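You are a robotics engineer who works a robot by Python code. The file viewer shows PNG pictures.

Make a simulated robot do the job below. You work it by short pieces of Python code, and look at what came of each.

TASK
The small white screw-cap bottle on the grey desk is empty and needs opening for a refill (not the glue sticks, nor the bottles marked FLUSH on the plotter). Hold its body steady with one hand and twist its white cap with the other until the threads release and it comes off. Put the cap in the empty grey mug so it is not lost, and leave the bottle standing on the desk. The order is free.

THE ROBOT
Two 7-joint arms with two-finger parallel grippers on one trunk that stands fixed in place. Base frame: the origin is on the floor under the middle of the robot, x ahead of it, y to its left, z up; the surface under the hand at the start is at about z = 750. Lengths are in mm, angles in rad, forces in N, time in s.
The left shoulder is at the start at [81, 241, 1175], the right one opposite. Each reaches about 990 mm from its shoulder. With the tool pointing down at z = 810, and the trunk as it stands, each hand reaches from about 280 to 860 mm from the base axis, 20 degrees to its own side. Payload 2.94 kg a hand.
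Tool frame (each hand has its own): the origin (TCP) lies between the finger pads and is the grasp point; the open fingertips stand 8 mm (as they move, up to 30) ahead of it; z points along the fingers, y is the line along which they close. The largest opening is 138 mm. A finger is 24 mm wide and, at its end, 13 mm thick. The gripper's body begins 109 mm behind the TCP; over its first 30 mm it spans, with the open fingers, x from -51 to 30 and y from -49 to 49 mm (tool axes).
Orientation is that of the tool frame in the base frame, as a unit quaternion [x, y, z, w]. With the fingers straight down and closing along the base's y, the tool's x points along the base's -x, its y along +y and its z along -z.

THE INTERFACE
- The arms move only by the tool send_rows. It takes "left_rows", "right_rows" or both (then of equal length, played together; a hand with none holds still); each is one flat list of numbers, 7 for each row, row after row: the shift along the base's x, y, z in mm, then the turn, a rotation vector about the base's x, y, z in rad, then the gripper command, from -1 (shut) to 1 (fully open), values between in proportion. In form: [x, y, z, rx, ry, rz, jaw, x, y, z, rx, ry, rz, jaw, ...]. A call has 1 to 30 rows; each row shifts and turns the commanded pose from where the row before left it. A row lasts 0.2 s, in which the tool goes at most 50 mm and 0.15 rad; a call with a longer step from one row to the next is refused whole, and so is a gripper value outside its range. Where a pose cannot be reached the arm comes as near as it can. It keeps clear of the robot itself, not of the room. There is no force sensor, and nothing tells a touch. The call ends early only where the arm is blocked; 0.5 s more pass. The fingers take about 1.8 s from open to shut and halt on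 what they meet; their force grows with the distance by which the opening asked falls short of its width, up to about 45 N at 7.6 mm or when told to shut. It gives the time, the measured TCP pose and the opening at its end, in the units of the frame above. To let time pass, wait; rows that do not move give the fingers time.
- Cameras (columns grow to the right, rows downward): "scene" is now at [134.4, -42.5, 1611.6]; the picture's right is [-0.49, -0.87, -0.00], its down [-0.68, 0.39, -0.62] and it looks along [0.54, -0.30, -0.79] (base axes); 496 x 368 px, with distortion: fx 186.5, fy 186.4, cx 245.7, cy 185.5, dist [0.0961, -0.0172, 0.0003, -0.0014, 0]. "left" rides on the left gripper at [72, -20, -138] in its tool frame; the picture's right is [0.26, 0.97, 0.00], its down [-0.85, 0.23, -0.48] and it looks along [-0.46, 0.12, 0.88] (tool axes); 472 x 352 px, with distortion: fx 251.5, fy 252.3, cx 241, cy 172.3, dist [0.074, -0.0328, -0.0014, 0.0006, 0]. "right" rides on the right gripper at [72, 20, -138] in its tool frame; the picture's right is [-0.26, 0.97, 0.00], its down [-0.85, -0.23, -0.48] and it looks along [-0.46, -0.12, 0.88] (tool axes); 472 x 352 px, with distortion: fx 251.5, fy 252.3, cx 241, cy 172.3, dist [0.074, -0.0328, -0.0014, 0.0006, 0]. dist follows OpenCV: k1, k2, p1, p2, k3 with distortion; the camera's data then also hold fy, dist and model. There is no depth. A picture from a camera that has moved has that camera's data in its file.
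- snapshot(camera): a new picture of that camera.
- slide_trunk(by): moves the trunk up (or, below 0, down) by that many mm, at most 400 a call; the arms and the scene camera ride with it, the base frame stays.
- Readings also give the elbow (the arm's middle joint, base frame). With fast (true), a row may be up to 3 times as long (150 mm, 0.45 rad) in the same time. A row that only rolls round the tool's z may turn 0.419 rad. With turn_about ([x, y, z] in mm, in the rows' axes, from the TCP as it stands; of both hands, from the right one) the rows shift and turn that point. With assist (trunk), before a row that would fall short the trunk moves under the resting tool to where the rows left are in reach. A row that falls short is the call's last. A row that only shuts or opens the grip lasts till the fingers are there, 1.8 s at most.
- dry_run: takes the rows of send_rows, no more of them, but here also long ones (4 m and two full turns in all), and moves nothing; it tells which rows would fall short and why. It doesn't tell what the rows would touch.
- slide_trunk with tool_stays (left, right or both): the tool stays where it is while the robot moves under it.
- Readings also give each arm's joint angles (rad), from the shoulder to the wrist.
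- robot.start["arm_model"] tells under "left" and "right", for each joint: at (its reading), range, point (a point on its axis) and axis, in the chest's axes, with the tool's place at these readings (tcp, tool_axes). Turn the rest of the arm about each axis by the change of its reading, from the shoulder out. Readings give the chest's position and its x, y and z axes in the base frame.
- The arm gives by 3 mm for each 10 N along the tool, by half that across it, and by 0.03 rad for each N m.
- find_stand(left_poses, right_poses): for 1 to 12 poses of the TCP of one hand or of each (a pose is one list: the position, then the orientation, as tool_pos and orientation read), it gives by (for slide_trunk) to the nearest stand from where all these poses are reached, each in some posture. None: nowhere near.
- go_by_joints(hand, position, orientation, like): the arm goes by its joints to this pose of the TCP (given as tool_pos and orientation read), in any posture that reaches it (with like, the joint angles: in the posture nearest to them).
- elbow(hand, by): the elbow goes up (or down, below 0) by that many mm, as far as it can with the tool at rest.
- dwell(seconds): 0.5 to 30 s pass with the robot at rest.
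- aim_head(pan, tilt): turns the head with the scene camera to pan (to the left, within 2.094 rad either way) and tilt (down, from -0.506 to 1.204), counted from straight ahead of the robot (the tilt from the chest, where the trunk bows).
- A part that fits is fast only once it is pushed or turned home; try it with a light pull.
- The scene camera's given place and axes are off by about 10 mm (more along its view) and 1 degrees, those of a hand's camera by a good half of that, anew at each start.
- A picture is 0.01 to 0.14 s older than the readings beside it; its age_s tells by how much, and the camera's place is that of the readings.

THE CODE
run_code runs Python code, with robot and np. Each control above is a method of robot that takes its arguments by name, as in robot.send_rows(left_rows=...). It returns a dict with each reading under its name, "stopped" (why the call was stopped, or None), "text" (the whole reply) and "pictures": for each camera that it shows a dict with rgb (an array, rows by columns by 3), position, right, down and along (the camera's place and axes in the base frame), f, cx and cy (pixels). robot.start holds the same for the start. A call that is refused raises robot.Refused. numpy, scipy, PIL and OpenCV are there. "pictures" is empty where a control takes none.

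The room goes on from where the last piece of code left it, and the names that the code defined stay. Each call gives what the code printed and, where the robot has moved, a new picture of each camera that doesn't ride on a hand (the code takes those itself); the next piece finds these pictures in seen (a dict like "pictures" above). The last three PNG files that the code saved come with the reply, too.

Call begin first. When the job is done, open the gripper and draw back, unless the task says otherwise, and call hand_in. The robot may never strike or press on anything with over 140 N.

Request:
begin()

```text
The code runs in /workdir/runs/start0.
t: 0.0
left_tool_pos: [501.2, -95.8, 1124.1]
left_orientation: [-0.001, 1.0, -0.001, 0.0]
left_grip_width: 138.0
left_joint angles: [1.784, 0.414, -0.848, 1.689, 1.772, -1.983, 1.716]
left_elbow: [452.9, 228.9, 1240.4]
right_tool_pos: [401.2, -560.0, 1076.6]
right_orientation: [0.0, 1.0, 0.0, 0.0]
right_grip_width: 137.9
right_joint angles: [0.541, 2.272, -0.452, 2.005, 2.203, -1.37, 0.218]
right_elbow: [46.8, -547.3, 1383.0]
trunk travel left (down, up): [-325.0, 409.0]
chest position: [36.7, -0.5, 1154.8]
chest axes: [[0.9947, 0.0001, -0.1027], [0.0, 1.0, 0.0005], [0.1027, -0.0005, 0.9947]]
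head pan, tilt: [-0.517, 0.906]
at 0 s; pictures: scene
```

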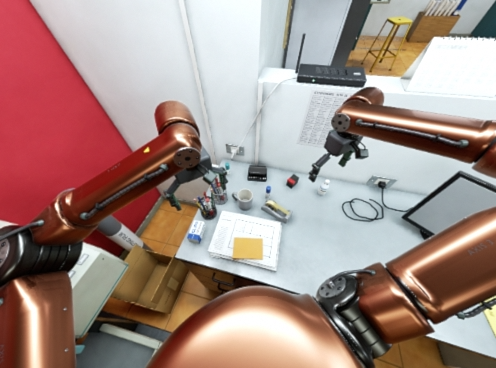

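```python
from PIL import Image
import cv2, json
def save(p,name,s=2,crop=None):
    im=Image.fromarray(p['rgb'])
    if crop: im=im.crop(crop)
    im.resize((int(im.width*s),int(im.height*s)),Image.LANCZOS).save(name)
print(robot.start.keys())
S=robot.start['pictures']['scene']
print({k:v for k,v in S.items() if k!='rgb'})
save(S,'scene.png',4,(160,110,420,300))
L=robot.snapshot(camera='left'); R=robot.snapshot(camera='right')
print(L['text'])
L=L['pictures']['left']; R=R['pictures']['right']
print({k:v for k,v in L.items() if k!='rgb'})
save(L,'l.png');save(R,'r.png')
print(robot.start['arm_model'])
```

```text
dict_keys(['stopped', 'text', 't', 'left_tool_pos', 'left_orientation', 'left_grip_width', 'left_joint angles', 'left_elbow', 'right_tool_pos', 'right_orientation', 'right_grip_width', 'right_joint angles', 'right_elbow', 'trunk travel left (down, up)', 'chest position', 'chest axes', 'head pan, tilt', 'pictures', 'arm_model'])
{'position': array([ 134.4,  -42.5, 1611.6]), 'right': array([-4.942e-01, -8.693e-01, -3.000e-04]), 'down': array([-0.6845,  0.3893, -0.6164]), 'along': array([ 0.5359, -0.3044, -0.7875]), 'f': 186.5, 'cx': 245.7, 'cy': 185.5, 'fy': 186.4, 'dist': array([ 0.0961, -0.0172,  0.0003, -0.0014,  0.    ]), 'model': 'radial', 'age_s': 0.027}
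taken
{'position': array([ 428.1, -113.9, 1264.5]), 'right': array([-2.623e-01,  9.650e-01, -7.000e-04]), 'down': array([0.8484, 0.231 , 0.4762]), 'along': array([ 0.4597,  0.1243, -0.8793]), 'f': 251.5, 'cx': 241.0, 'cy': 172.3, 'fy': 252.3, 'dist': array([ 0.074 , -0.0328, -0.0014,  0.0006,  0.    ]), 'model': 'radial', 'age_s': 0.034}
{'left': {'at': [1.7839, 0.41417, -0.84788, 1.68983, 1.77116, -1.982, 1.71548], 'range': [[-1.15192, 2.96706], [-0.40143, 2.56563], [-2.56563, 2.56563], [0.03491, 2.51327], [-2.86234, 2.86234], [-2.00713, 2.00713], [-3.00197, 3.00197]], 'point': [[19.6, 175.5, 0.0], [40.9, 241.6, 25.2], [150.0, 246.9, 51.6], [402.7, 230.4, 126.3], [414.1, 128.2, 177.7], [438.2, -94.4, 274.7], [443.9, -94.4, 220.0]], 'axis': [[0.0001, -0.9555, -0.2951], [-0.2118, -0.2884, 0.9338], [-0.9709, -0.0469, -0.2347], [0.2325, -0.4165, -0.8789], [0.1715, 0.9071, -0.3844], [-0.9845, 0.143, -0.1017], [-0.1027, 0.0003, 0.9947]], 'slides': [False, False, False, False, False, False, False], 'tcp': [464.6, -94.5, 19.1], 'tool_axes': [[-0.9947, -0.0011, -0.1027], [-0.0011, 1.0, -0.0005], [0.1027, -0.0003, -0.9947]]}, 'right': {'at': [0.54158, 2.27242, -0.45169, 2.00591, 2.2033, -1.37043, 0.21869], 'range': [[-1.15192, 2.96706], [-0.40143, 2.56563], [-2.56563, 2.56563], [0.03491, 2.51327], [-2.86234, 2.86234], [-2.00713, 2.00713], [-3.00197, 3.00197]], 'point': [[19.6, -174.4, 0.1], [30.8, -247.4, 3.2], [8.2, -335.0, 69.7], [-13.7, -543.5, 230.2], [101.0, -544.0, 238.3], [343.6, -557.9, 216.3], [349.3, -557.9, 161.6]], 'axis': [[-0.0002, -0.9552, 0.296], [-0.8567, -0.1525, -0.4927], [-0.2017, -0.78, 0.5923], [-0.0531, 0.6126, 0.7886], [0.9719, 0.213, -0.1], [0.2163, -0.9761, 0.023], [0.1026, -0.0007, -0.9947]], 'slides': [False, False, False, False, False, False, False],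 'tcp': [370.0, -558.1, -39.3], 'tool_axes': [[-0.9947, -0.0006, -0.1026], [-0.0005, 1.0, -0.0008], [0.1026, -0.0007, -0.9947]]}}
at 0 s; pictures: scene.png, l.png, r.png
```

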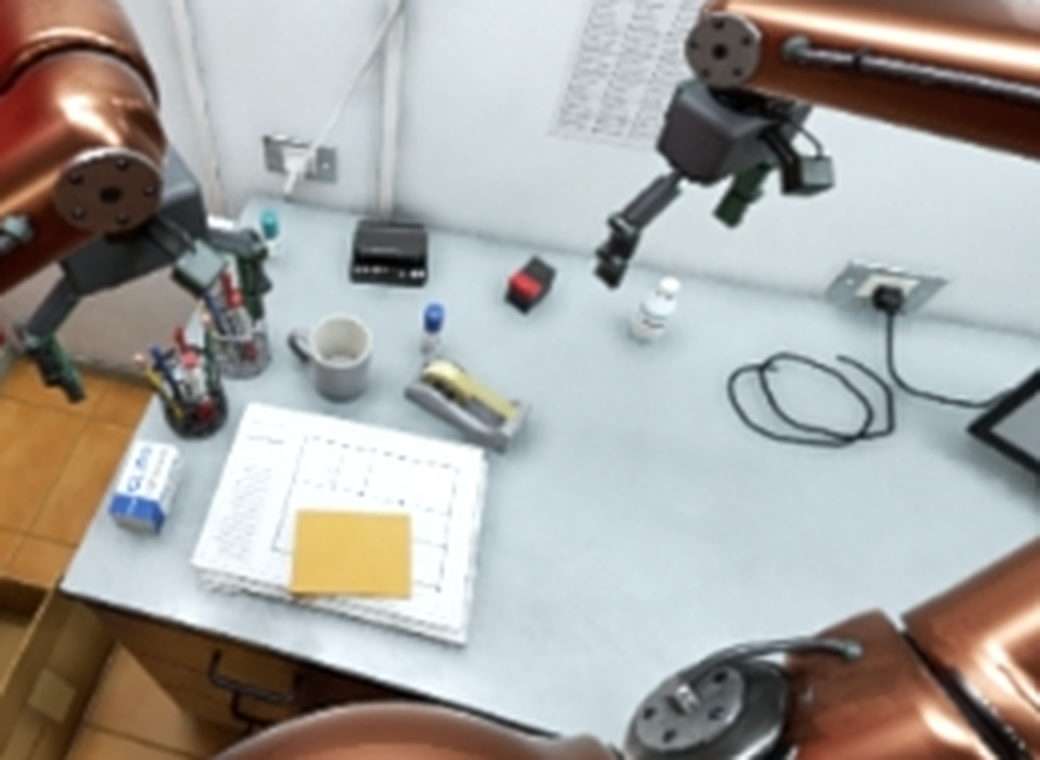

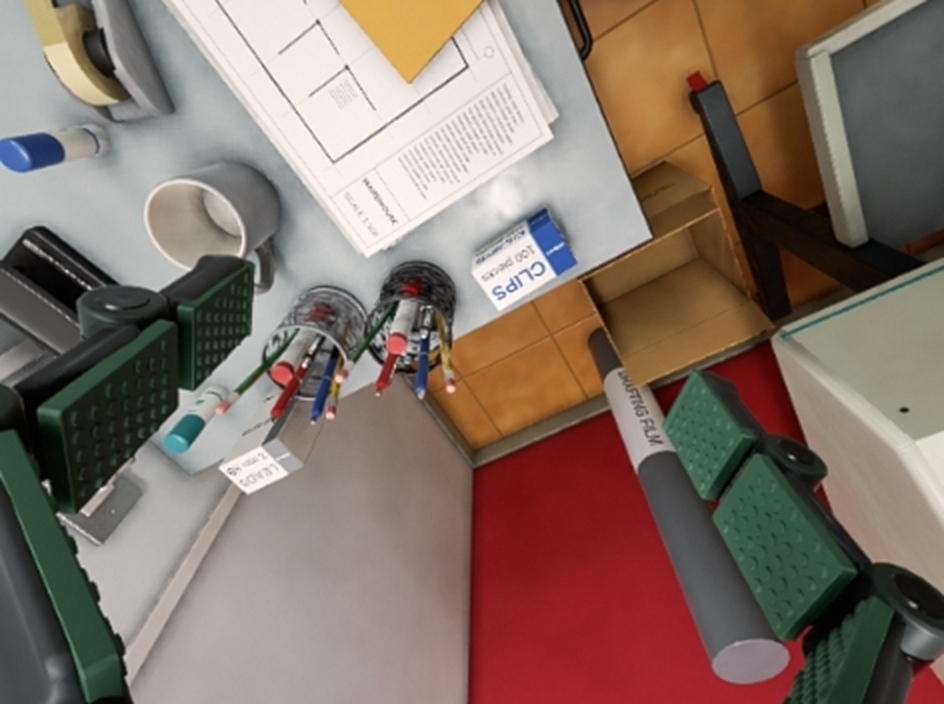

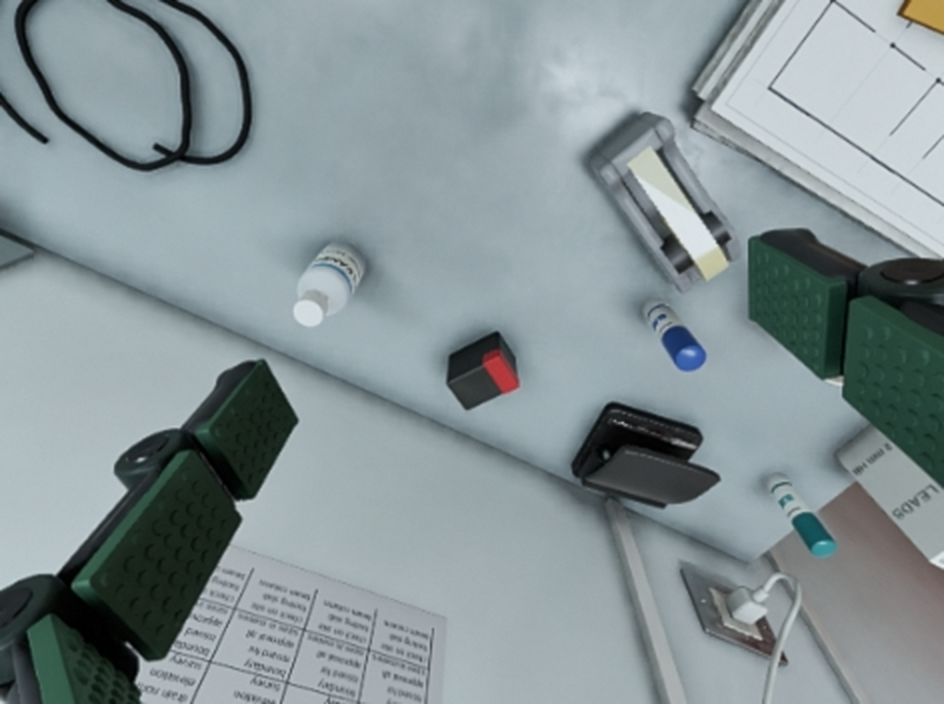

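```python
from scipy.spatial.transform import Rotation as Rot
np.set_printoptions(precision=3,suppress=True,linewidth=150)
def Kof(p): return np.array([[p['f'],0,p['cx']],[0,p.get('fy',p['f']),p['cy']],[0,0,1.]])
def Rof(p): return np.array([p['right'],p['down'],p['along']]).T
def ray(p,u,v):
    n=cv2.undistortPointsIter(np.array([[[u,v]]],float),Kof(p),np.array(p['dist'],float),None,None,(3,100,1e-9))[0,0]
    d=Rof(p)@np.array([n[0],n[1],1]); return np.array(p['position'],float),d/np.linalg.norm(d)
def onz(p,u,v,z):
    o,d=ray(p,u,v); return o+d*(z-o[2])/d[2]
def proj(p,X):
    X=np.atleast_2d(np.array(X,float)); c=(X-p['position'])@Rof(p)
    return cv2.projectPoints(c,np.zeros(3),np.zeros(3),Kof(p),np.array(p['dist'],float))[0][:,0]
def tri(*obs):
    A=np.zeros((3,3));b=np.zeros(3);rs=[]
    for p,u,v in obs:
        o,d=ray(p,u,v);M=np.eye(3)-np.outer(d,d);A+=M;b+=M@o;rs.append((o,M))
    X=np.linalg.solve(A,b);return X,[round(float(np.linalg.norm(M@(X-o))),1) for o,M in rs]
print('cap',tri((S,160+669/4,110+286/4),(R,309/2,312/2)))
print('glue',tri((S,160+435/4,110+311/4),(R,690/2,357/2),(L,12/2,153/2)))
print('mug',tri((S,160+340/4,110+340/4),(L,196/2,222/2)))
print('bottle base',onz(R,342/2,264/2,750),onz(S,160+647/4,110+328/4,750))
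print('wall',[onz(R,u/2,v/2,750) for u,v in [(40,250),(260,345),(560,478),(750,560)]])
print('desk front',[onz(S,160+u/4,110+v/4,750) for u,v in [(62,587),(330,670),(600,745)]])
print('desk corner',tri((S,160+62/4,110+587/4),(L,651/2,237/2)))
for n,(u,v) in dict(stamp=(483,365),tape1=(625,130),tape2=(690,285),tape3=(590,160),tape4=(668,120),paper=(695,125),cable=(250,110),cable2=(145,168),punch=(575,470)).items(): print(n,onz(R,u/2,v/2,755))
save(S,'scene.png',2.5)
save(R,'r.png',8,(120,100,220,180))
```

```text
cap (array([ 457.774, -711.671,  857.151]), [5.2, 5.2])
glue (array([ 575.541, -430.89 ,  856.365]), [2.7, 4.6, 3.6])
mug (array([ 584.844, -294.813,  878.973]), [0.7, 0.7])
bottle base [ 451.193 -712.392  750.   ] [ 468.441 -725.118  750.   ]
wall [array([ 369.638, -973.256,  750.   ]), array([ 511.193, -827.703,  750.   ]), array([ 772.14 , -562.121,  750.   ]), array([ 973.036, -348.912,  750.   ])]
desk front [array([525.894,  92.306, 750.   ]), array([ 303.884, -123.541,  750.   ]), array([ 119.173, -322.718,  750.   ])]
desk corner (array([529.508,  94.38 , 745.429]), [1.9, 1.9])
stamp [ 591.782 -610.313  755.   ]
tape1 [ 404.064 -437.777  755.   ]
tape2 [ 557.458 -394.875  755.   ]
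tape3 [ 419.303 -469.157  755.   ]
tape4 [ 406.212 -403.216  755.   ]
paper [ 416.049 -382.378  755.   ]
cable [ 310.734 -730.787  755.   ]
cable2 [ 329.434 -837.427  755.   ]
punch [ 759.616 -542.316  755.   ]
at 0 s; pictures: scene.png, r.png
```

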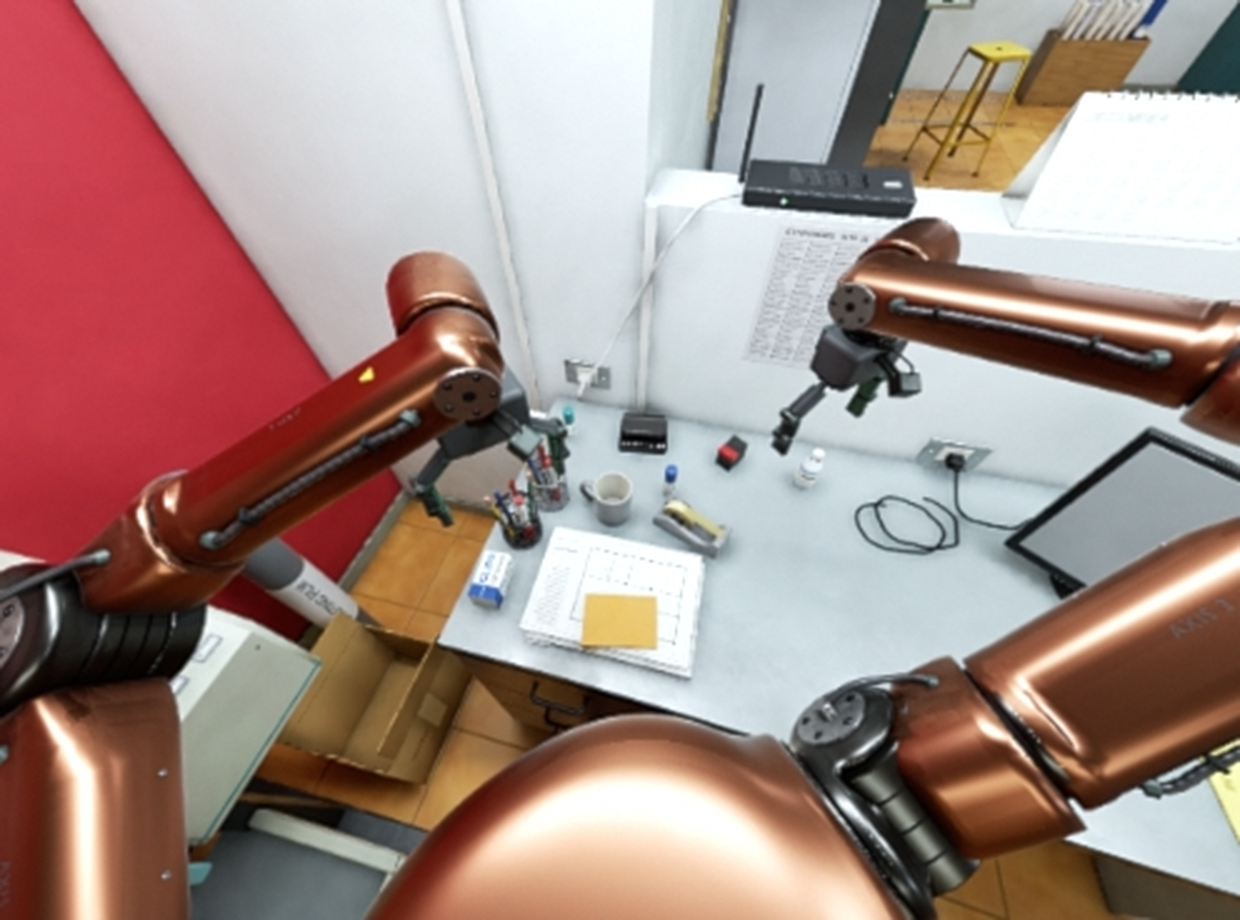

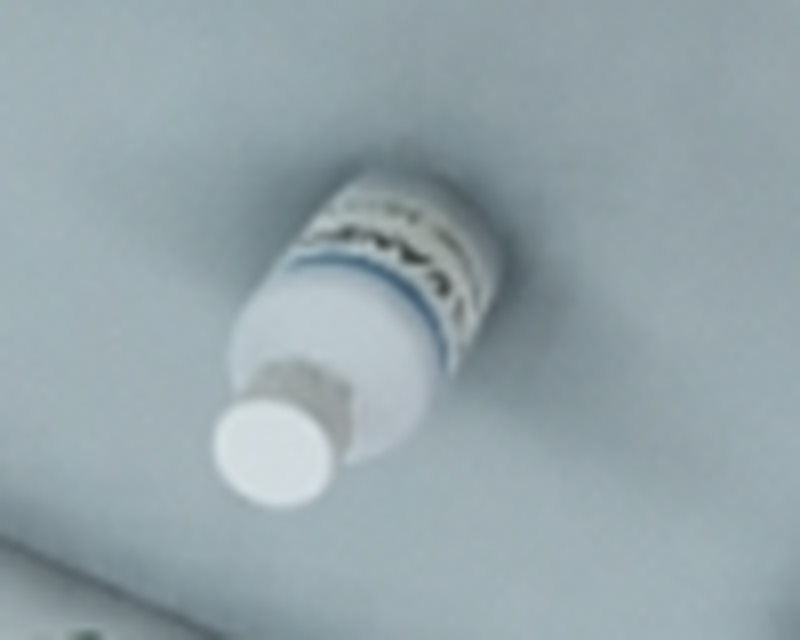

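```python
from scipy.optimize import least_squares
AM=robot.start['arm_model']
st=dict(robot.start)
def upd(r):
    for k,v in r.items():
        if k not in('pictures','text'): st[k]=v
    return r
def pose(h): return np.array(st[h+'_tool_pos'],float),Rot.from_quat(st[h+'_orientation']).as_matrix()
def FK(h,q,pts=False):
    m=AM[h];Rm=np.eye(3);t=np.zeros(3);P=[]
    for i in range(7):
        a=np.array(m['axis'][i]);a/=np.linalg.norm(a);p=np.array(m['point'][i])
        P.append(Rm@p+t)
        Ri=Rot.from_rotvec(a*(q[i]-m['at'][i])).as_matrix()
        t=Rm@(p-Ri@p)+t;Rm=Rm@Ri
    C=np.array(st['chest axes']).T;c=np.array(st['chest position'])
    pos=C@(Rm@np.array(m['tcp'])+t)+c;Rt=C@Rm@np.array(m['tool_axes']).T
    if pts: return pos,Rt,np.array([C@x+c for x in P])
    return pos,Rt
def IK(h,pos,Rt,q0,w=0.02):
    rg=np.array(AM[h]['range']);q0=np.clip(q0,rg[:,0]+.03,rg[:,1]-.03)
    def f(q):
        p,Rr=FK(h,q);return np.r_[(p-pos)/10,Rot.from_matrix(Rr@Rt.T).as_rotvec()*30,w*(q-q0)]
    s=least_squares(f,q0,bounds=(rg[:,0]+.02,rg[:,1]-.02));return s.x,np.linalg.norm(s.fun[:6])
def side(az,tilt):
    az=np.radians(az);tl=np.radians(tilt)
    z=np.array([np.cos(az)*np.cos(tl),np.sin(az)*np.cos(tl),-np.sin(tl)])
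    x=np.array([np.cos(az)*np.sin(tl),np.sin(az)*np.sin(tl),np.cos(tl)])
    return np.array([x,np.cross(z,x),z]).T
def down(yaw): return Rot.from_euler('z',yaw,degrees=True).as_matrix()@np.diag([-1.,1,-1])
def quat(Rm): return Rot.from_matrix(Rm).as_quat().tolist()
for h in('left','right'): print(FK(h,st[h+'_joint angles'],True))
rng=np.random.default_rng(0)
def sols(h,pos,Rt,n=14):
    rg=np.array(AM[h]['range']);out=[]
    for i in range(n):
        q,e=IK(h,np.array(pos,float),Rt,rng.uniform(rg[:,0]*.8+rg[:,1]*.2,rg[:,0]*.2+rg[:,1]*.8))
        if e<.1: out.append(q)
    for q in sorted(out,key=lambda q:q[2]): print('  ',q,'elbow',FK(h,q,True)[2][3].round())
    return out
print('grasp');sols('right',[455,-712,792],side(-45,20))
print('hold');sols('right',[450,-230,860],side(30,20))
print('twist');sols('left',[450,-230,930],down(0))
print('mug');sols('left',[585,-295,900],down(0))
```

```text
(array([ 500.783,  -94.745, 1125.981]), array([[-1.   , -0.002, -0.001],
       [-0.002,  1.   ,  0.001],
       [ 0.001,  0.001, -1.   ]]), array([[  56.196,  175.002, 1152.875],
       [  79.971,  241.091, 1175.789],
       [ 191.204,  246.367, 1190.852],
       [ 450.232,  229.803, 1239.204],
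       [ 466.924,  127.587, 1289.103],
       [ 501.01 ,  -95.063, 1382.938],
       [ 501.012,  -94.974, 1327.942]]))
(array([ 400.855, -558.889, 1077.23 ]), array([[-1., -0.,  0.],
       [-0.,  1., -0.],
       [-0., -0., -1.]]), array([[  56.206, -174.898, 1152.799],
       [  67.654, -247.9  , 1154.691],
       [  52.045, -335.561, 1223.094],
       [  46.844, -544.208, 1384.808],
       [ 161.767, -544.803, 1381.05 ],
       [ 400.798, -558.867, 1334.186],
       [ 400.86 , -558.829, 1279.191]]))
grasp
   [ 0.772  1.698 -1.893  1.882 -0.439 -1.189 -0.366] elbow [ 134. -616. 1188.]
   [ 0.521  1.699 -1.598  1.881 -0.442 -1.17  -0.425] elbow [ 117. -620. 1178.]
   [ 0.201  1.673 -1.218  1.874 -0.447 -1.143 -0.51 ] elbow [  93. -623. 1162.]
   [ 0.054  1.646 -1.035  1.868 -0.453 -1.126 -0.56 ] elbow [  80. -624. 1152.]
   [-0.213  0.393  0.345  1.871 -0.365 -0.701 -2.232] elbow [ -32. -401.  821.]
   [-0.186  0.344  0.385  1.878 -0.337 -0.695 -2.321] elbow [ -23. -386.  812.]
   [-0.062  0.167  0.897  1.892 -2.842  0.691 -0.053] elbow [  14. -336.  790.]
   [-0.062  0.167  0.897  1.892 -2.842  0.691 -0.053] elbow [  14. -336.  790.]
   [ 0.027  0.075  1.009  1.882 -2.772  0.702 -0.262] elbow [  46. -303.  781.]
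   [ 0.274 -0.086  1.302  1.868 -2.648  0.765 -0.699] elbow [ 130. -242.  784.]
   [ 0.302 -0.098  1.335  1.867 -2.639  0.774 -0.741] elbow [ 139. -237.  785.]
   [ 1.129 -0.027  1.979  2.006  0.234 -1.11   1.806] elbow [ 380. -206.  944.]
   [ 0.989 -0.089  2.141  1.858 -2.593  1.035 -1.55 ] elbow [ 338. -196.  896.]
   [ 1.304  0.122  2.196  1.994  0.209 -1.198  1.549] elbow [ 419. -239. 1007.]
hold
   [ 1.033  1.588 -2.007  2.321 -1.228 -0.818 -0.742] elbow [ 185. -605. 1178.]
   [ 0.807  1.605 -1.747  2.326 -1.213 -0.751 -0.787] elbow [ 163. -612. 1164.]
   [-0.229  1.276 -0.554  2.339 -0.834 -0.355 -1.464] elbow [  14. -602. 1032.]
   [-0.259  1.229 -0.522  2.351 -0.746 -0.341 -1.589] elbow [   2. -596. 1019.]
   [-0.279  1.194 -0.501  2.363 -0.67  -0.335 -1.693] elbow [  -6. -591. 1009.]
   [-0.352  1.002 -0.405  2.447 -0.198 -0.375 -2.3  ] elbow [ -46. -555.  959.]
   [-0.37   0.724  0.073  2.297 -2.035  0.531 -0.416] elbow [ -72. -495.  898.]
   [-0.37   0.608  0.118  2.294 -1.997  0.624 -0.529] elbow [ -80. -461.  874.]
   [-0.356  0.393  0.209  2.293 -1.975  0.81  -0.69 ] elbow [ -85. -394.  836.]
   [-0.333  0.233  0.285  2.294 -1.981  0.954 -0.791] elbow [ -80. -340.  814.]
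twist
   [ 1.979  0.138 -1.576  1.191 -1.212  1.338 -1.754] elbow [ 423.  110. 1256.]
   [ 1.955  0.136 -1.542  1.188 -1.25   1.364 -1.746] elbow [ 425.  111. 1248.]
   [ 1.913  0.131 -1.48   1.184 -1.317  1.41  -1.734] elbow [ 429.  114. 1234.]
   [ 1.771  0.132 -1.271  1.593  1.609 -1.56   1.812] elbow [ 438.  129. 1190.]
   [ 1.665  0.091 -1.166  1.59   1.499 -1.687  1.81 ] elbow [ 437.  127. 1149.]
   [ 1.677  0.06  -1.128  1.175 -1.695  1.684 -1.718] elbow [ 433.  115. 1152.]
   [ 1.424 -0.066 -0.926  1.568  1.201 -1.987  1.738] elbow [ 410.  102. 1058.]
   [ 1.424 -0.066 -0.926  1.568  1.201 -1.987  1.738] elbow [ 410.  102. 1058.]
   [ 1.424 -0.066 -0.926  1.568  1.201 -1.987  1.738] elbow [ 410.  102. 1058.]
   [ 1.424 -0.066 -0.926  1.568  1.201 -1.987  1.738] elbow [ 410.  102. 1058.]
mug
at 0 s; pictures: none, as the robot has not moved
```

```python
def tiltR(az,deg): # tool tip leans toward azimuth az
    a=np.radians(az);return Rot.from_rotvec(np.array([np.sin(a),-np.cos(a),0])*np.radians(deg)).as_matrix()
for tl in(0,5,10,15):
  for yaw in (-45,):
    Rm=tiltR(-47,tl)@down(yaw)
    r=robot.find_stand(left_poses=[[585,-295,860]+quat(Rm)])
    print(tl,yaw,Rm[:,2],r['text'])
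r=robot.find_stand(left_poses=[[450,-230,930]+quat(down(y)) for y in(0,90,180,270)],right_poses=[[455,-712,792]+quat(side(-45,20)),[450,-230,860]+quat(side(30,20))]);print(r['text'])
save(L,'l.png',6,(50,60,170,170))
```

```text
0 -45 [ 0.  0. -1.] by: None
5 -45 [ 0.059 -0.064 -0.996] by: -200.0
10 -45 [ 0.118 -0.127 -0.985] by: -200.0
15 -45 [ 0.177 -0.189 -0.966] by: -200.0
by: 0.0
at 0 s; pictures: scene, l.png
```

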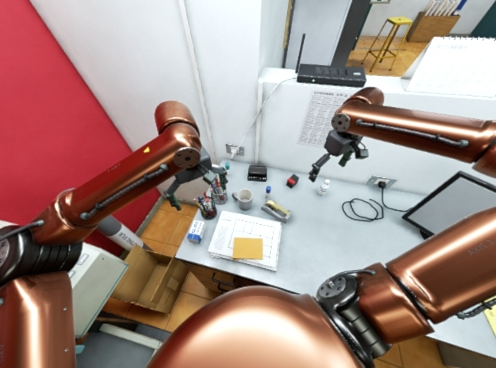

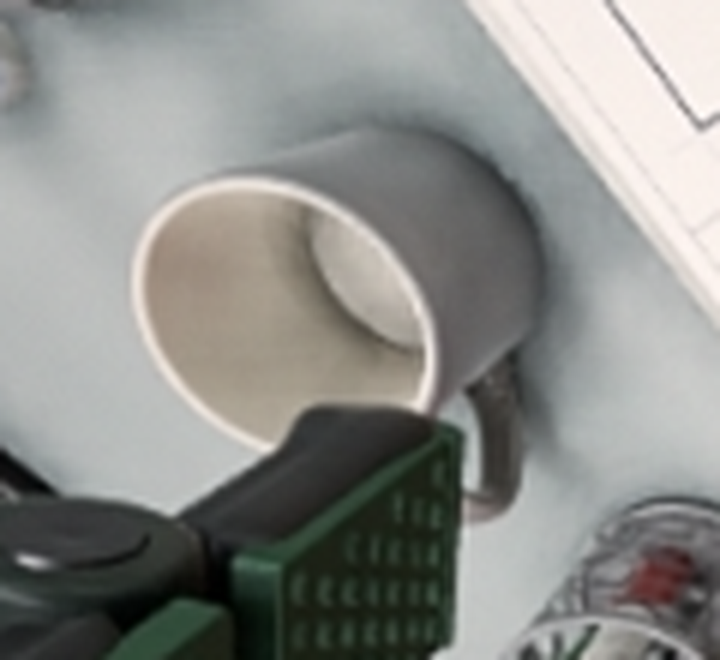

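```python
print(onz(L,98/1,113,845),onz(S,160+340/4,110+340/4,845))
for tl in(15,20,25,30):
    for az in(-47,-70,-90):
        Rm=tiltR(az,tl)@down(-45)
        q,e=IK('left',np.array([600,-312,850.]),Rm,np.array(st['left_joint angles']))
        r=robot.find_stand(left_poses=[[600,-312,850]+quat(Rm)])
        print(tl,az,q,round(e,2),r['text'])
for P in([280,-420],[300,-450],[260,-500],[330,-480]):
    print(P,'R top',robot.find_stand(right_poses=[P+[865]+quat(down(y)) for y in(0,90,180,270)])['text'],
      'L side',[(az,robot.find_stand(left_poses=[P+[795]+quat(side(az,25))])['text']) for az in(-45,-65,-85,-100)],
      'L top',robot.find_stand(left_poses=[P+[865]+quat(down(0))])['text'])
```

```text
[ 602.591 -311.53   845.   ] [ 605.158 -305.839  845.   ]
15 -47 [ 1.664 -0.106 -1.331  0.993  1.325 -1.261  0.662] 0.0 by: -200.0
15 -70 [ 1.637 -0.102 -1.26   0.943  1.384 -1.262  0.572] 0.0 by: -200.0
15 -90 [ 1.643 -0.148 -1.191  0.802  1.457 -1.301  0.45 ] 0.0 by: -200.0
20 -47 [ 1.631 -0.034 -1.363  1.145  1.236 -1.191  0.767] 0.0 by: -200.0
20 -70 [ 1.588 -0.025 -1.269  1.092  1.324 -1.186  0.642] 0.0 by: -200.0
20 -90 [ 1.583 -0.07  -1.178  0.944  1.43  -1.238  0.492] 0.0 by: -200.0
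25 -47 [ 1.6    0.022 -1.394  1.262  1.132 -1.125  0.863] 0.0 by: -200.0
25 -70 [ 1.541  0.037 -1.278  1.208  1.258 -1.107  0.699] 0.0 by: -200.0
25 -90 [ 1.527 -0.01  -1.163  1.05   1.406 -1.173  0.512] 0.0 by: -200.0
30 -47 [ 1.568  0.066 -1.423  1.355  1.014 -1.067  0.955] 0.0 by: -200.0
30 -70 [ 1.495  0.089 -1.286  1.301  1.184 -1.028  0.748] 0.0 by: -200.0
30 -90 [ 1.473  0.038 -1.146  1.133  1.385 -1.108  0.517] 0.0 by: -200.0
[280, -420] R top by: 0.0 L side [(-45, 'by: 0.0'), (-65, 'by: 0.0'), (-85, 'by: 0.0'), (-100, 'by: 0.0')] L top by: -100.0
[300, -450] R top by: 0.0 L side [(-45, 'by: -100.0'), (-65, 'by: 0.0'), (-85, 'by: 0.0'), (-100, 'by: -100.0')] L top by: None
[260, -500] R top by: 0.0 L side [(-45, 'by: None'), (-65, 'by: -100.0'), (-85, 'by: -100.0'), (-100, 'by: -100.0')] L top by: None
[330, -480] R top by: 0.0 L side [(-45, 'by: None'), (-65, 'by: -100.0'), (-85, 'by: -100.0'), (-100, 'by: -100.0')] L top by: None
at 0 s; pictures: scene
```

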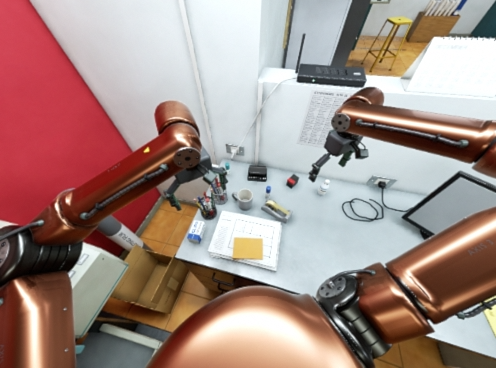

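```python
print('paper',[onz(S,160+u/4,110+v/4,770).round() for u,v in[(248,403),(487,449),(465,632),(192,560)]])
ql=np.array(st['left_joint angles']);qr=np.array(st['right_joint angles'])
for P in([280,-420],[295,-435],[300,-460],[270,-470]):
    print(P)
    q,e=IK('right',np.array(P+[865.]),down(0),qr);print(' R',q,round(e,2),FK('right',q,True)[2][3].round())
    for az in(-65,-80,-95):
        q,e=IK('left',np.array(P+[795.]),side(az,25),ql);print(' L',az,q,round(e,2),FK('left',q,True)[2][3].round(),robot.find_stand(left_poses=[P+[795]+quat(side(az,25))])['text'])
for P in([455,-712,865],[603,-310,850]):
    q,e=IK('right',np.array(P,float),down(0),qr);print(' R',q,round(e,2),FK('right',q,True)[2][3].round())
sols('left',[290,-430,795],side(-80,25),20);
```

```text
paper [array([ 624., -180.,  770.]), array([ 419., -409.,  770.]), array([ 261., -262.,  770.]), array([473., -42., 770.])]
[280, -420]
 R [-0.232  2.546 -0.311  2.493  2.093 -0.455  0.455] 4.61 [ 162. -471. 1436.]
 L -65 [-0.207 -0.381 -1.257  1.644 -0.268 -0.724  2.982] 1.78 [-28.  80. 828.] by: 0.0
 L -80 [ 0.072 -0.34  -1.196  1.682  0.102 -0.878  2.868] 0.0 [ 55.  96. 810.] by: 0.0
 L -95 [ 0.336 -0.266 -1.117  1.684  0.527 -0.952  2.709] 0.0 [141. 116. 810.] by: 0.0
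[295, -435]
 R [-0.223  2.546 -0.335  2.493  2.019 -0.438  0.504] 3.15 [ 160. -471. 1437.]
 L -65 [-0.125 -0.381 -1.225  1.616 -0.203 -0.71   2.982] 2.97 [ -4.  82. 822.] by: 0.0
 L -80 [ 0.124 -0.375 -1.168  1.614  0.123 -0.858  2.872] 0.0 [ 71.  84. 815.] by: 0.0
 L -95 [ 0.391 -0.295 -1.093  1.612  0.558 -0.926  2.702] 0.0 [156. 104. 819.] by: 0.0
[300, -460]
 R [-0.187  2.546 -0.421  2.493  1.963 -0.409  0.496] 1.8 [ 152. -472. 1439.]
 L -65 [-0.055 -0.381 -1.212  1.573 -0.142 -0.675  2.982] 4.74 [ 17.  82. 819.] by: 0.0
 L -80 [ 0.239 -0.381 -1.191  1.527  0.132 -0.795  2.982] 0.37 [103.  79. 820.] by: 0.0
 L -95 [ 0.439 -0.347 -1.089  1.515  0.568 -0.885  2.705] 0.0 [166.  85. 831.] by: 0.0
[270, -470]
 R [-0.132  2.546 -0.535  2.493  2.062 -0.396  0.329] 2.86 [ 139. -474. 1442.]
 L -65 [-0.148 -0.381 -1.27   1.574 -0.207 -0.647  2.982] 5.23 [-12.  81. 824.] by: 0.0
 L -80 [ 0.172 -0.381 -1.246  1.537  0.088 -0.776  2.982] 1.18 [ 82.  80. 818.] by: 0.0
 L -95 [ 0.381 -0.371 -1.148  1.519  0.496 -0.876  2.738] 0.0 [146.  79. 828.] by: 0.0
 R [ 0.469  1.759 -0.657  1.556  1.778 -1.274 -0.004] 0.0 [ 123. -614. 1217.]
 R [-1.132  2.546  0.967  1.877  1.865 -0.889  0.842] 4.15 [ 292. -482. 1311.]
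   [ 2.138 -0.381 -2.302  1.527 -0.431 -0.817 -0.224] elbow [ 326.  -42. 1207.]
   [ 1.566 -0.137 -2.012  1.552 -0.378 -0.672 -1.055] elbow [ 398.   71. 1069.]
   [ 0.954 -0.081 -1.307  1.564 -2.81   0.652  0.501] elbow [329. 142. 904.]
   [ 0.877 -0.091 -1.26   1.559 -2.783  0.662  0.376] elbow [311. 145. 885.]
   [ 0.788 -0.107 -1.206  1.552 -2.756  0.676  0.235] elbow [287. 146. 866.]
   [ 0.108 -0.362 -1.179  1.637  0.116 -0.864  2.874] elbow [ 66.  88. 813.]
   [ 0.073 -0.381 -1.165  1.636  0.117 -0.874  2.825] elbow [ 56.  82. 816.]
   [ 0.073 -0.381 -1.165  1.636  0.117 -0.874  2.825] elbow [ 56.  82. 816.]
   [ 0.073 -0.381 -1.165  1.636  0.117 -0.874  2.825] elbow [ 56.  82. 816.]
   [ 0.073 -0.381 -1.165  1.636  0.117 -0.874  2.825] elbow [ 56.  82. 816.]
   [ 0.073 -0.381 -1.165  1.636  0.117 -0.874  2.825] elbow [ 56.  82. 816.]
   [ 0.664 -0.137 -1.132  1.545 -2.727  0.702  0.043] elbow [251. 145. 843.]
   [ 0.57  -0.166 -1.079  1.541 -2.713  0.725 -0.096] elbow [222. 141. 829.]
   [ 0.466 -0.204 -1.021  1.536 -2.704  0.752 -0.245] elbow [189. 134. 818.]
   [ 0.308 -0.271 -0.938  1.532 -2.704  0.798 -0.464] elbow [137. 118. 809.]
at 0 s; pictures: scene
```

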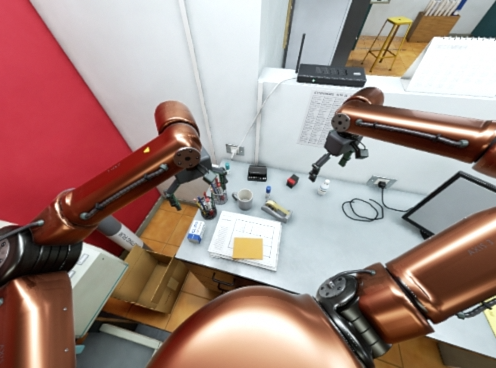

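```python
for P in([285,-430,865],[450,-330,950],[603,-310,850],[455,-712,865]):
    print(P);sols('right',P,down(0),16)
print('left side air');sols('left',[450,-330,880],side(-60,20),16)
def rows_between(p0,R0,p1,R1,jaw,step=40,astep=.12,n=None):
    d=np.array(p1,float)-p0;rv=Rot.from_matrix(R1@R0.T).as_rotvec()
    if n is None: n=max(1,int(np.ceil(max(np.linalg.norm(d)/step,np.linalg.norm(rv)/astep))))
    return [list(d/n)+list(rv/n)+[jaw] for i in range(n)]
def flat(r): return [float(x) for row in r for x in row]
def dry(h,ws,jaw=1):
    p,Rm=pose(h);rows=[]
    for p1,R1 in ws:
        rows+=rows_between(p,Rm,p1,R1,jaw,n=1);p,Rm=np.array(p1,float),R1
    r=robot.dry_run(**{h+'_rows':flat(rows)});print(r['text']);return r
dry('right',[([455,-712,960],down(0)),([455,-712,865],down(0)),([455,-712,1000],down(0)),([450,-330,1000],down(0)),([450,-330,950],down(-130)),([450,-330,950],down(0)),([450,-330,950],down(130)),([603,-310,950],down(130)),([603,-310,850],down(130))]);
```

```text
[285, -430, 865]
   [ 1.066  2.12  -1.436  2.333 -1.497  0.996 -2.682] elbow [  39. -590. 1308.]
   [ 0.851  2.131 -1.242  2.33  -1.463  0.948 -2.689] elbow [  46. -584. 1321.]
   [ 0.759  2.139 -1.161  2.329 -1.448  0.925 -2.693] elbow [  49. -581. 1327.]
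   [-0.468  1.379  0.509  2.272 -1.689  1.616 -2.67 ] elbow [  -7. -617. 1110.]
   [ 1.269 -0.211  1.535  2.343 -1.272 -1.987 -1.79 ] elbow [ 389. -125.  991.]
[450, -330, 950]
   [ 1.848  1.647 -1.724  2.404  1.756 -1.293  1.063] elbow [ 203. -575. 1296.]
   [ 1.472  1.644 -1.29   2.404  1.747 -1.399  1.08 ] elbow [ 204. -586. 1261.]
   [ 1.319  1.59  -1.168  2.016 -1.407  1.47  -2.408] elbow [ 217. -586. 1237.]
   [ 1.342  1.631 -1.138  2.402  1.742 -1.44   1.086] elbow [ 205. -589. 1247.]
   [ 1.192  1.607 -0.962  2.398  1.735 -1.493  1.094] elbow [ 206. -592. 1229.]
   [ 0.951  1.531 -0.667  2.388  1.711 -1.612  1.108] elbow [ 209. -596. 1188.]
   [ 0.658  1.213 -0.221  2.374  1.611 -1.987  1.137] elbow [ 229. -576. 1066.]
   [ 0.658  1.213 -0.221  2.374  1.611 -1.987  1.137] elbow [ 229. -576. 1066.]
   [-0.407  2.541  0.4    2.276  2.155 -0.83   0.807] elbow [ 199. -459. 1427.]
   [-0.484  2.432  0.517  2.28   2.054 -0.933  0.88 ] elbow [ 195. -491. 1401.]
   [ 2.075 -0.381  2.054  2.014 -1.662 -1.526 -1.213] elbow [ 361.    6. 1220.]
   [ 2.075 -0.381  2.054  2.014 -1.662 -1.526 -1.213] elbow [ 361.    6. 1220.]
   [ 2.159 -0.381  2.105  2.399  1.459  1.457  1.58 ] elbow [ 350.   13. 1243.]
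   [ 2.532 -0.02   2.546  2.376  1.269  0.94   1.68 ] elbow [ 324.  -58. 1403.]
[603, -310, 850]
   [ 1.432  1.238 -1.449  1.884  1.59  -1.303  0.943] elbow [ 329. -523. 1198.]
   [ 1.394  1.203 -1.409  1.479 -1.481  1.336 -2.582] elbow [ 336. -518. 1185.]
   [ 1.352  1.229 -1.341  1.883  1.558 -1.359  0.944] elbow [ 326. -526. 1180.]
   [ 1.022  1.064 -0.774  1.473 -1.801  1.661 -2.604] elbow [ 325. -516. 1083.]
   [ 1.016  1.059 -0.761  1.473 -1.809  1.668 -2.606] elbow [ 324. -516. 1081.]
   [ 0.865  0.953 -0.602  1.856  1.243 -1.842  0.864] elbow [ 313. -503. 1024.]
   [ 0.792  0.818 -0.44   1.842  1.113 -1.987  0.801] elbow [ 312. -476.  980.]
   [ 0.792  0.818 -0.44   1.842  1.113 -1.987  0.801] elbow [ 312. -476.  980.]
   [ 0.792  0.818 -0.44   1.842  1.113 -1.987  0.801] elbow [ 312. -476.  980.]
   [ 0.792  0.818 -0.44   1.842  1.113 -1.987  0.801] elbow [ 312. -476.  980.]
   [ 1.216 -0.323  1.027  1.514 -0.938 -1.987 -0.637] elbow [367. -85. 984.]
   [ 1.216 -0.323  1.027  1.514 -0.938 -1.987 -0.637] elbow [367. -85. 984.]
   [ 1.391 -0.37   1.315  1.498 -1.126 -1.837 -0.726] elbow [ 376.  -59. 1029.]
[455, -712, 865]
   [ 1.395  1.777 -1.875  1.187 -1.046  1.144  2.68 ] elbow [ 151. -603. 1251.]
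   [ 1.032  1.777 -1.436  1.18  -1.117  1.198  2.707] elbow [ 143. -608. 1235.]
   [ 0.938  1.806 -1.211  1.569  1.846 -1.191 -0.025] elbow [ 133. -608. 1242.]
   [ 0.156  1.384  0.081  1.538  1.377 -1.691 -0.001] elbow [ 111. -615. 1087.]
   [ 0.197  1.257  0.188  1.533  1.237 -1.823 -0.039] elbow [ 122. -604. 1046.]
   [ 0.279  1.092  0.317  1.519  1.026 -1.987 -0.125] elbow [ 146. -580.  997.]
   [ 0.279  1.092  0.317  1.519  1.026 -1.987 -0.125] elbow [ 146. -580.  997.]
   [-1.037  2.172  0.517  1.417  2.19  -0.996 -0.171] elbow [ 175. -571. 1295.]
   [ 1.14   0.487  1.371  1.206 -0.891 -1.926 -1.269] elbow [ 396. -384. 1020.]
   [ 1.157  0.486  1.394  1.202 -0.919 -1.911 -1.28 ] elbow [ 399. -382. 1025.]
   [2.047 0.938 2.464 1.505 0.866 0.871 1.579] elbow [ 363. -435. 1329.]
   [2.112 1.041 2.546 1.469 0.661 0.804 1.702] elbow [ 336. -459. 1344.]
   [2.112 1.041 2.546 1.469 0.661 0.804 1.702] elbow [ 336. -459. 1344.]
left side air
   [ 1.956  0.07  -2.195  1.794 -0.308 -0.963 -0.583] elbow [ 425.  100. 1224.]
   [ 1.472  0.214 -1.826  1.807 -0.284 -0.887 -1.262] elbow [ 439.  197. 1071.]
   [ 1.294  0.218 -1.687  1.813 -0.257 -0.87  -1.513] elbow [ 420.  216. 1012.]
   [ 1.253  0.215 -1.655  1.814 -0.25  -0.866 -1.571] elbow [414. 219. 998.]
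   [ 0.875  0.122 -1.365  1.824 -0.17  -0.857 -2.134] elbow [330. 221. 885.]
   [ 0.151 -0.381 -0.922  1.825 -0.036 -0.94   2.967] elbow [ 86.  84. 816.]
right hand would fall short: row 9 (row 9: joint 1, 2 at its end (1 is at the shoulder); short by 99.0 mm and 0.0 rad; another posture of the arm reaches the last pose; with assist the robot looks for a place from which the rows are in reach)
at 0 s; pictures: scene
```

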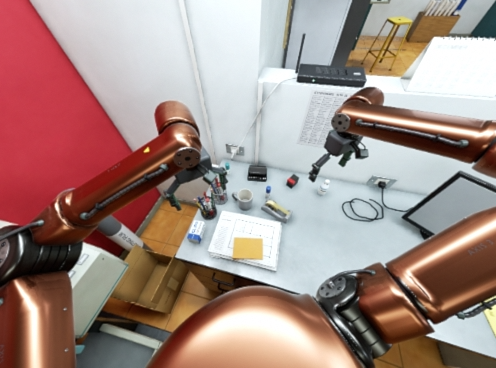

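```python
dry('right',[([340,-597,1000],side(-45,50)),([370,-627,850],side(-45,22)),([455,-712,795],side(-45,22)),([455,-712,920],side(-45,22)),([430,-450,920],side(0,22)),([460,-200,860],side(35,22))]);
for tl in(10,15,20,25):
  for az in(-50,-75):
    print(tl,az,end=' ')
    dry('left',[([460,-200,1000],down(0)),([460,-200,930],down(-60)),([460,-200,930],down(100)),([460,-200,930],down(240)),([460,-200,1000],down(100)),([570,-280,950],tiltR(az,tl)@down(-45)),([600,-308,850],tiltR(az,tl)@down(-45))]);
```

```text
right hand would fall short: row 1, 2, 3 (row 1: joint 2, 4 at its end (1 is at the shoulder); short by 38.0 mm and 0.873 rad; another posture of the arm reaches the last pose; with assist the robot looks for a place from which the rows are in reach)
10 -50 left hand would fall short: row 4, 5 (row 4: joint 5, 7 at its end (1 is at the shoulder); short by 2.0 mm and 2.339 rad; another posture of the arm reaches the last pose; with assist the robot looks for a place from which the rows are in reach)
10 -75 left hand would fall short: row 4, 5 (row 4: joint 5, 7 at its end (1 is at the shoulder); short by 2.0 mm and 2.339 rad; another posture of the arm reaches the last pose; with assist the robot looks for a place from which the rows are in reach)
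15 -50 left hand would fall short: row 4, 5 (row 4: joint 5, 7 at its end (1 is at the shoulder); short by 2.0 mm and 2.339 rad; another posture of the arm reaches the last pose; with assist the robot looks for a place from which the rows are in reach)
15 -75 left hand would fall short: row 4, 5 (row 4: joint 5, 7 at its end (1 is at the shoulder); short by 2.0 mm and 2.339 rad; another posture of the arm reaches the last pose; with assist the robot looks for a place from which the rows are in reach)
20 -50 left hand would fall short: row 4, 5 (row 4: joint 5, 7 at its end (1 is at the shoulder); short by 2.0 mm and 2.339 rad; another posture of the arm reaches the last pose; with assist the robot looks for a place from which the rows are in reach)
20 -75 left hand would fall short: row 4, 5 (row 4: joint 5, 7 at its end (1 is at the shoulder); short by 2.0 mm and 2.339 rad; another posture of the arm reaches the last pose; with assist the robot looks for a place from which the rows are in reach)
25 -50 left hand would fall short: row 4, 5 (row 4: joint 5, 7 at its end (1 is at the shoulder); short by 2.0 mm and 2.339 rad; another posture of the arm reaches the last pose; with assist the robot looks for a place from which the rows are in reach)
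25 -75 left hand would fall short: row 4, 5 (row 4: joint 5, 7 at its end (1 is at the shoulder); short by 2.0 mm and 2.339 rad; another posture of the arm reaches the last pose; with assist the robot looks for a place from which the rows are in reach)
at 0 s; pictures: scene
```

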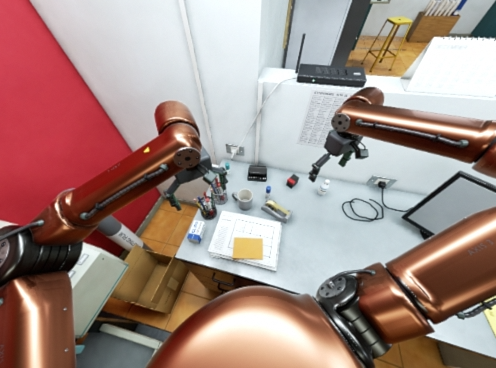

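```python
ws=[([401,-560,1077],side(-45,90)),([400,-640,960],side(-45,70)),([385,-640,870],side(-45,40)),([385,-642,830],side(-45,22)),([455,-712,795],side(-45,22)),([455,-712,920],side(-45,22)),([470,-450,920],side(0,22)),([470,-190,860],side(35,22))]
dry('right',ws)
q=qr
for p,Rm in ws:
    q,e=IK('right',np.array(p,float),Rm,q);P=FK('right',q,True)[2];print(q,round(e,2),P[3].round(),P[5].round())
r=upd(robot.aim_head(pan=-1.2,tilt=0.8));S2=r['pictures']['scene'];save(S2,'scene.png',2.5)
```

```text
every row is in reach
[-0.056  1.62   0.643  2.     1.836 -1.987 -1.867] 0.0 [  80. -622. 1187.] [ 401. -560. 1334.]
[-0.352  1.306  0.66   2.202  1.196 -1.717 -2.04 ] 0.0 [   1. -614. 1083.] [ 338. -578. 1201.]
[-0.519  0.891  0.304  2.379  0.169 -1.298 -1.975] 0.0 [-100. -538.  967.] [ 246. -501. 1035.]
[-0.52   0.593  0.156  2.191 -0.461 -0.922 -1.874] 0.0 [-132. -452.  896.] [ 216. -474.  926.]
[-0.322  0.671  0.165  1.874 -0.393 -0.795 -1.863] 0.0 [ -59. -483.  882.] [ 286. -544.  891.]
[-0.374  0.879  0.288  2.13  -0.107 -1.043 -1.943] 0.0 [ -58. -539.  943.] [ 286. -544. 1016.]
[-0.598  1.012  0.121  2.444 -0.062 -0.572 -2.089] 0.0 [-104. -558. 1007.] [ 232. -450. 1016.]
[-0.163  1.031 -0.528  2.453 -0.057 -0.47  -2.385] 0.0 [  12. -562.  950.] [ 275. -327.  956.]
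Traceback (most recent call last):
  File "code9", line 7, in <module>
    r=upd(robot.aim_head(pan=-1.2,tilt=0.8));S2=r['pictures']['scene'];save(S2,'scene.png',2.5)
                                                ~~~~~~~~~~~~~^^^^^^^^^
KeyError: 'scene'
at 1 s; pictures: scene
```

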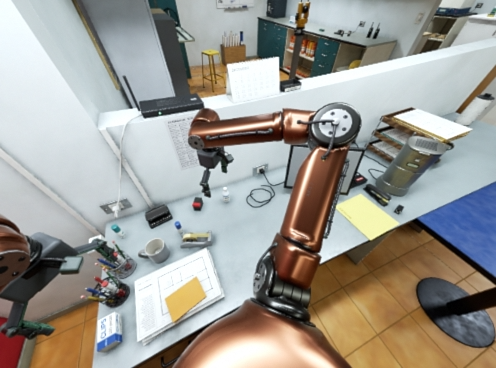

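```python
S2=seen['scene'];save(S2,'scene.png',4,(170,90,496,280))
for n,(u,v) in dict(pad1=(337,203),pad2=(360,194),pad3=(397,224),pad4=(371,241),can=(392,188),monbase=(288,188)).items(): print(n,onz(S2,u,v,750).round())
print([ (z,onz(S,1150/2.5,429/2.5,z).round(),onz(S2,291,146,z).round()) for z in(1000,1050,1100,1150)])
print([ (z,onz(S,1005/2.5,545/2.5,z).round(),onz(S2,284,186,z).round()) for z in(780,820,860)])
```

```text
pad1 [-150. -936.  750.]
pad2 [ -271. -1060.   750.]
pad3 [-435. -901.  750.]
pad4 [-308. -745.  750.]
can [ -446. -1182.   750.]
monbase [ 140. -953.  750.]
[(1000, array([  182., -1072.,  1000.]), array([  184., -1041.,  1000.])), (1050, array([ 178., -988., 1050.]), array([ 177., -964., 1050.])), (1100, array([ 175., -904., 1100.]), array([ 169., -887., 1100.])), (1150, array([ 171., -819., 1150.]), array([ 162., -810., 1150.]))]
[(780, array([ 162., -914.,  780.]), array([ 165., -931.,  780.])), (820, array([ 161., -872.,  820.]), array([ 162., -891.,  820.])), (860, array([ 159., -830.,  860.]), array([ 159., -850.,  860.]))]
at 1 s; pictures: scene.png
```

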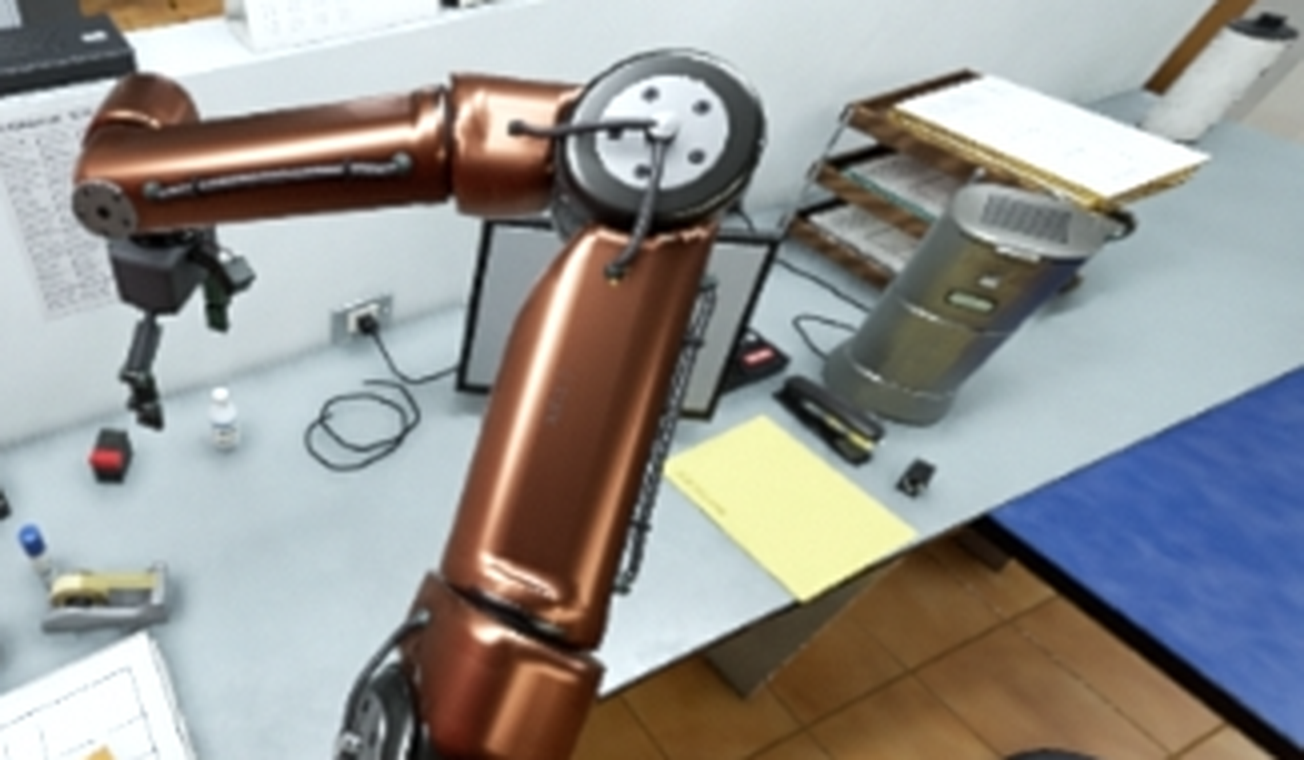

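```python
jaw={'left':1.,'right':1.}
def state(h):
    p,Rm=pose(h);print(h,'pos',p,'z',Rm[:,2],'x',Rm[:,0],'w',st[h+'_grip_width'],'\n   q',st[h+'_joint angles'],'elbow',st[h+'_elbow'],'t',st['t'])
def send(h,rows,**kw):
    for i in range(0,len(rows),30):
        r=upd(robot.send_rows(**{h+'_rows':flat(rows[i:i+30])},**kw))
        if r['stopped']: print('STOPPED',r['stopped']);return False
    return True
def move(h,p1,R1=None,j=None,step=30,astep=.1,show=True):
    if j is not None: jaw[h]=j
    p,Rm=pose(h)
    if R1 is None:R1=Rm
    ok=send(h,rows_between(p,Rm,p1,R1,jaw[h],step,astep))
    if show: state(h)
    return ok
PICS={}
def snap(c,name=None,s=2):
    r=robot.snapshot(camera=c);p=r['pictures'][c]
    if c!='scene': p['tcp']=pose(c)
    if name: PICS[name]=p;save(p,name+'.png',s)
    return p
R['tcp']=pose('right');L['tcp']=pose('left');PICS['r0']=R;PICS['l0']=L
upd(robot.aim_head(pan=-0.75,tilt=0.95))
move('right',[410,-580,1040],down(65),astep=.14);snap('right','r1')
move('right',[410,-600,1000],down(135),astep=.14);snap('right','r2')
move('right',[410,-650,950],side(-45,70));snap('right','r3')
```

```text
right pos [ 410.9 -578.5 1040.7] z [ 0.004  0.    -1.   ] x [-0.421 -0.907 -0.002] w 137.9 
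   q [0.67, 2.164, -0.609, 2.004, 2.077, -1.372, -0.895] elbow [53.6, -568.3, 1350.2] t 5.6
right pos [ 408.7 -600.5 1000.8] z [-0.002  0.001 -1.   ] x [ 0.709 -0.705 -0.002] w 137.9 
   q [0.731, 2.119, -0.757, 1.99, 2.009, -1.319, -2.145] elbow [61.7, -578.6, 1332.8] t 8.0
right pos [ 409.1 -650.9  950.5] z [ 0.241 -0.25  -0.938] x [ 0.66  -0.666  0.348] w 137.9 
   q [0.604, 2.269, -0.993, 2.218, 1.517, -0.77, -1.874] elbow [40.5, -553.9, 1368.6] t 9.5
at 9 s; pictures: scene, r1.png, r2.png, r3.png
```

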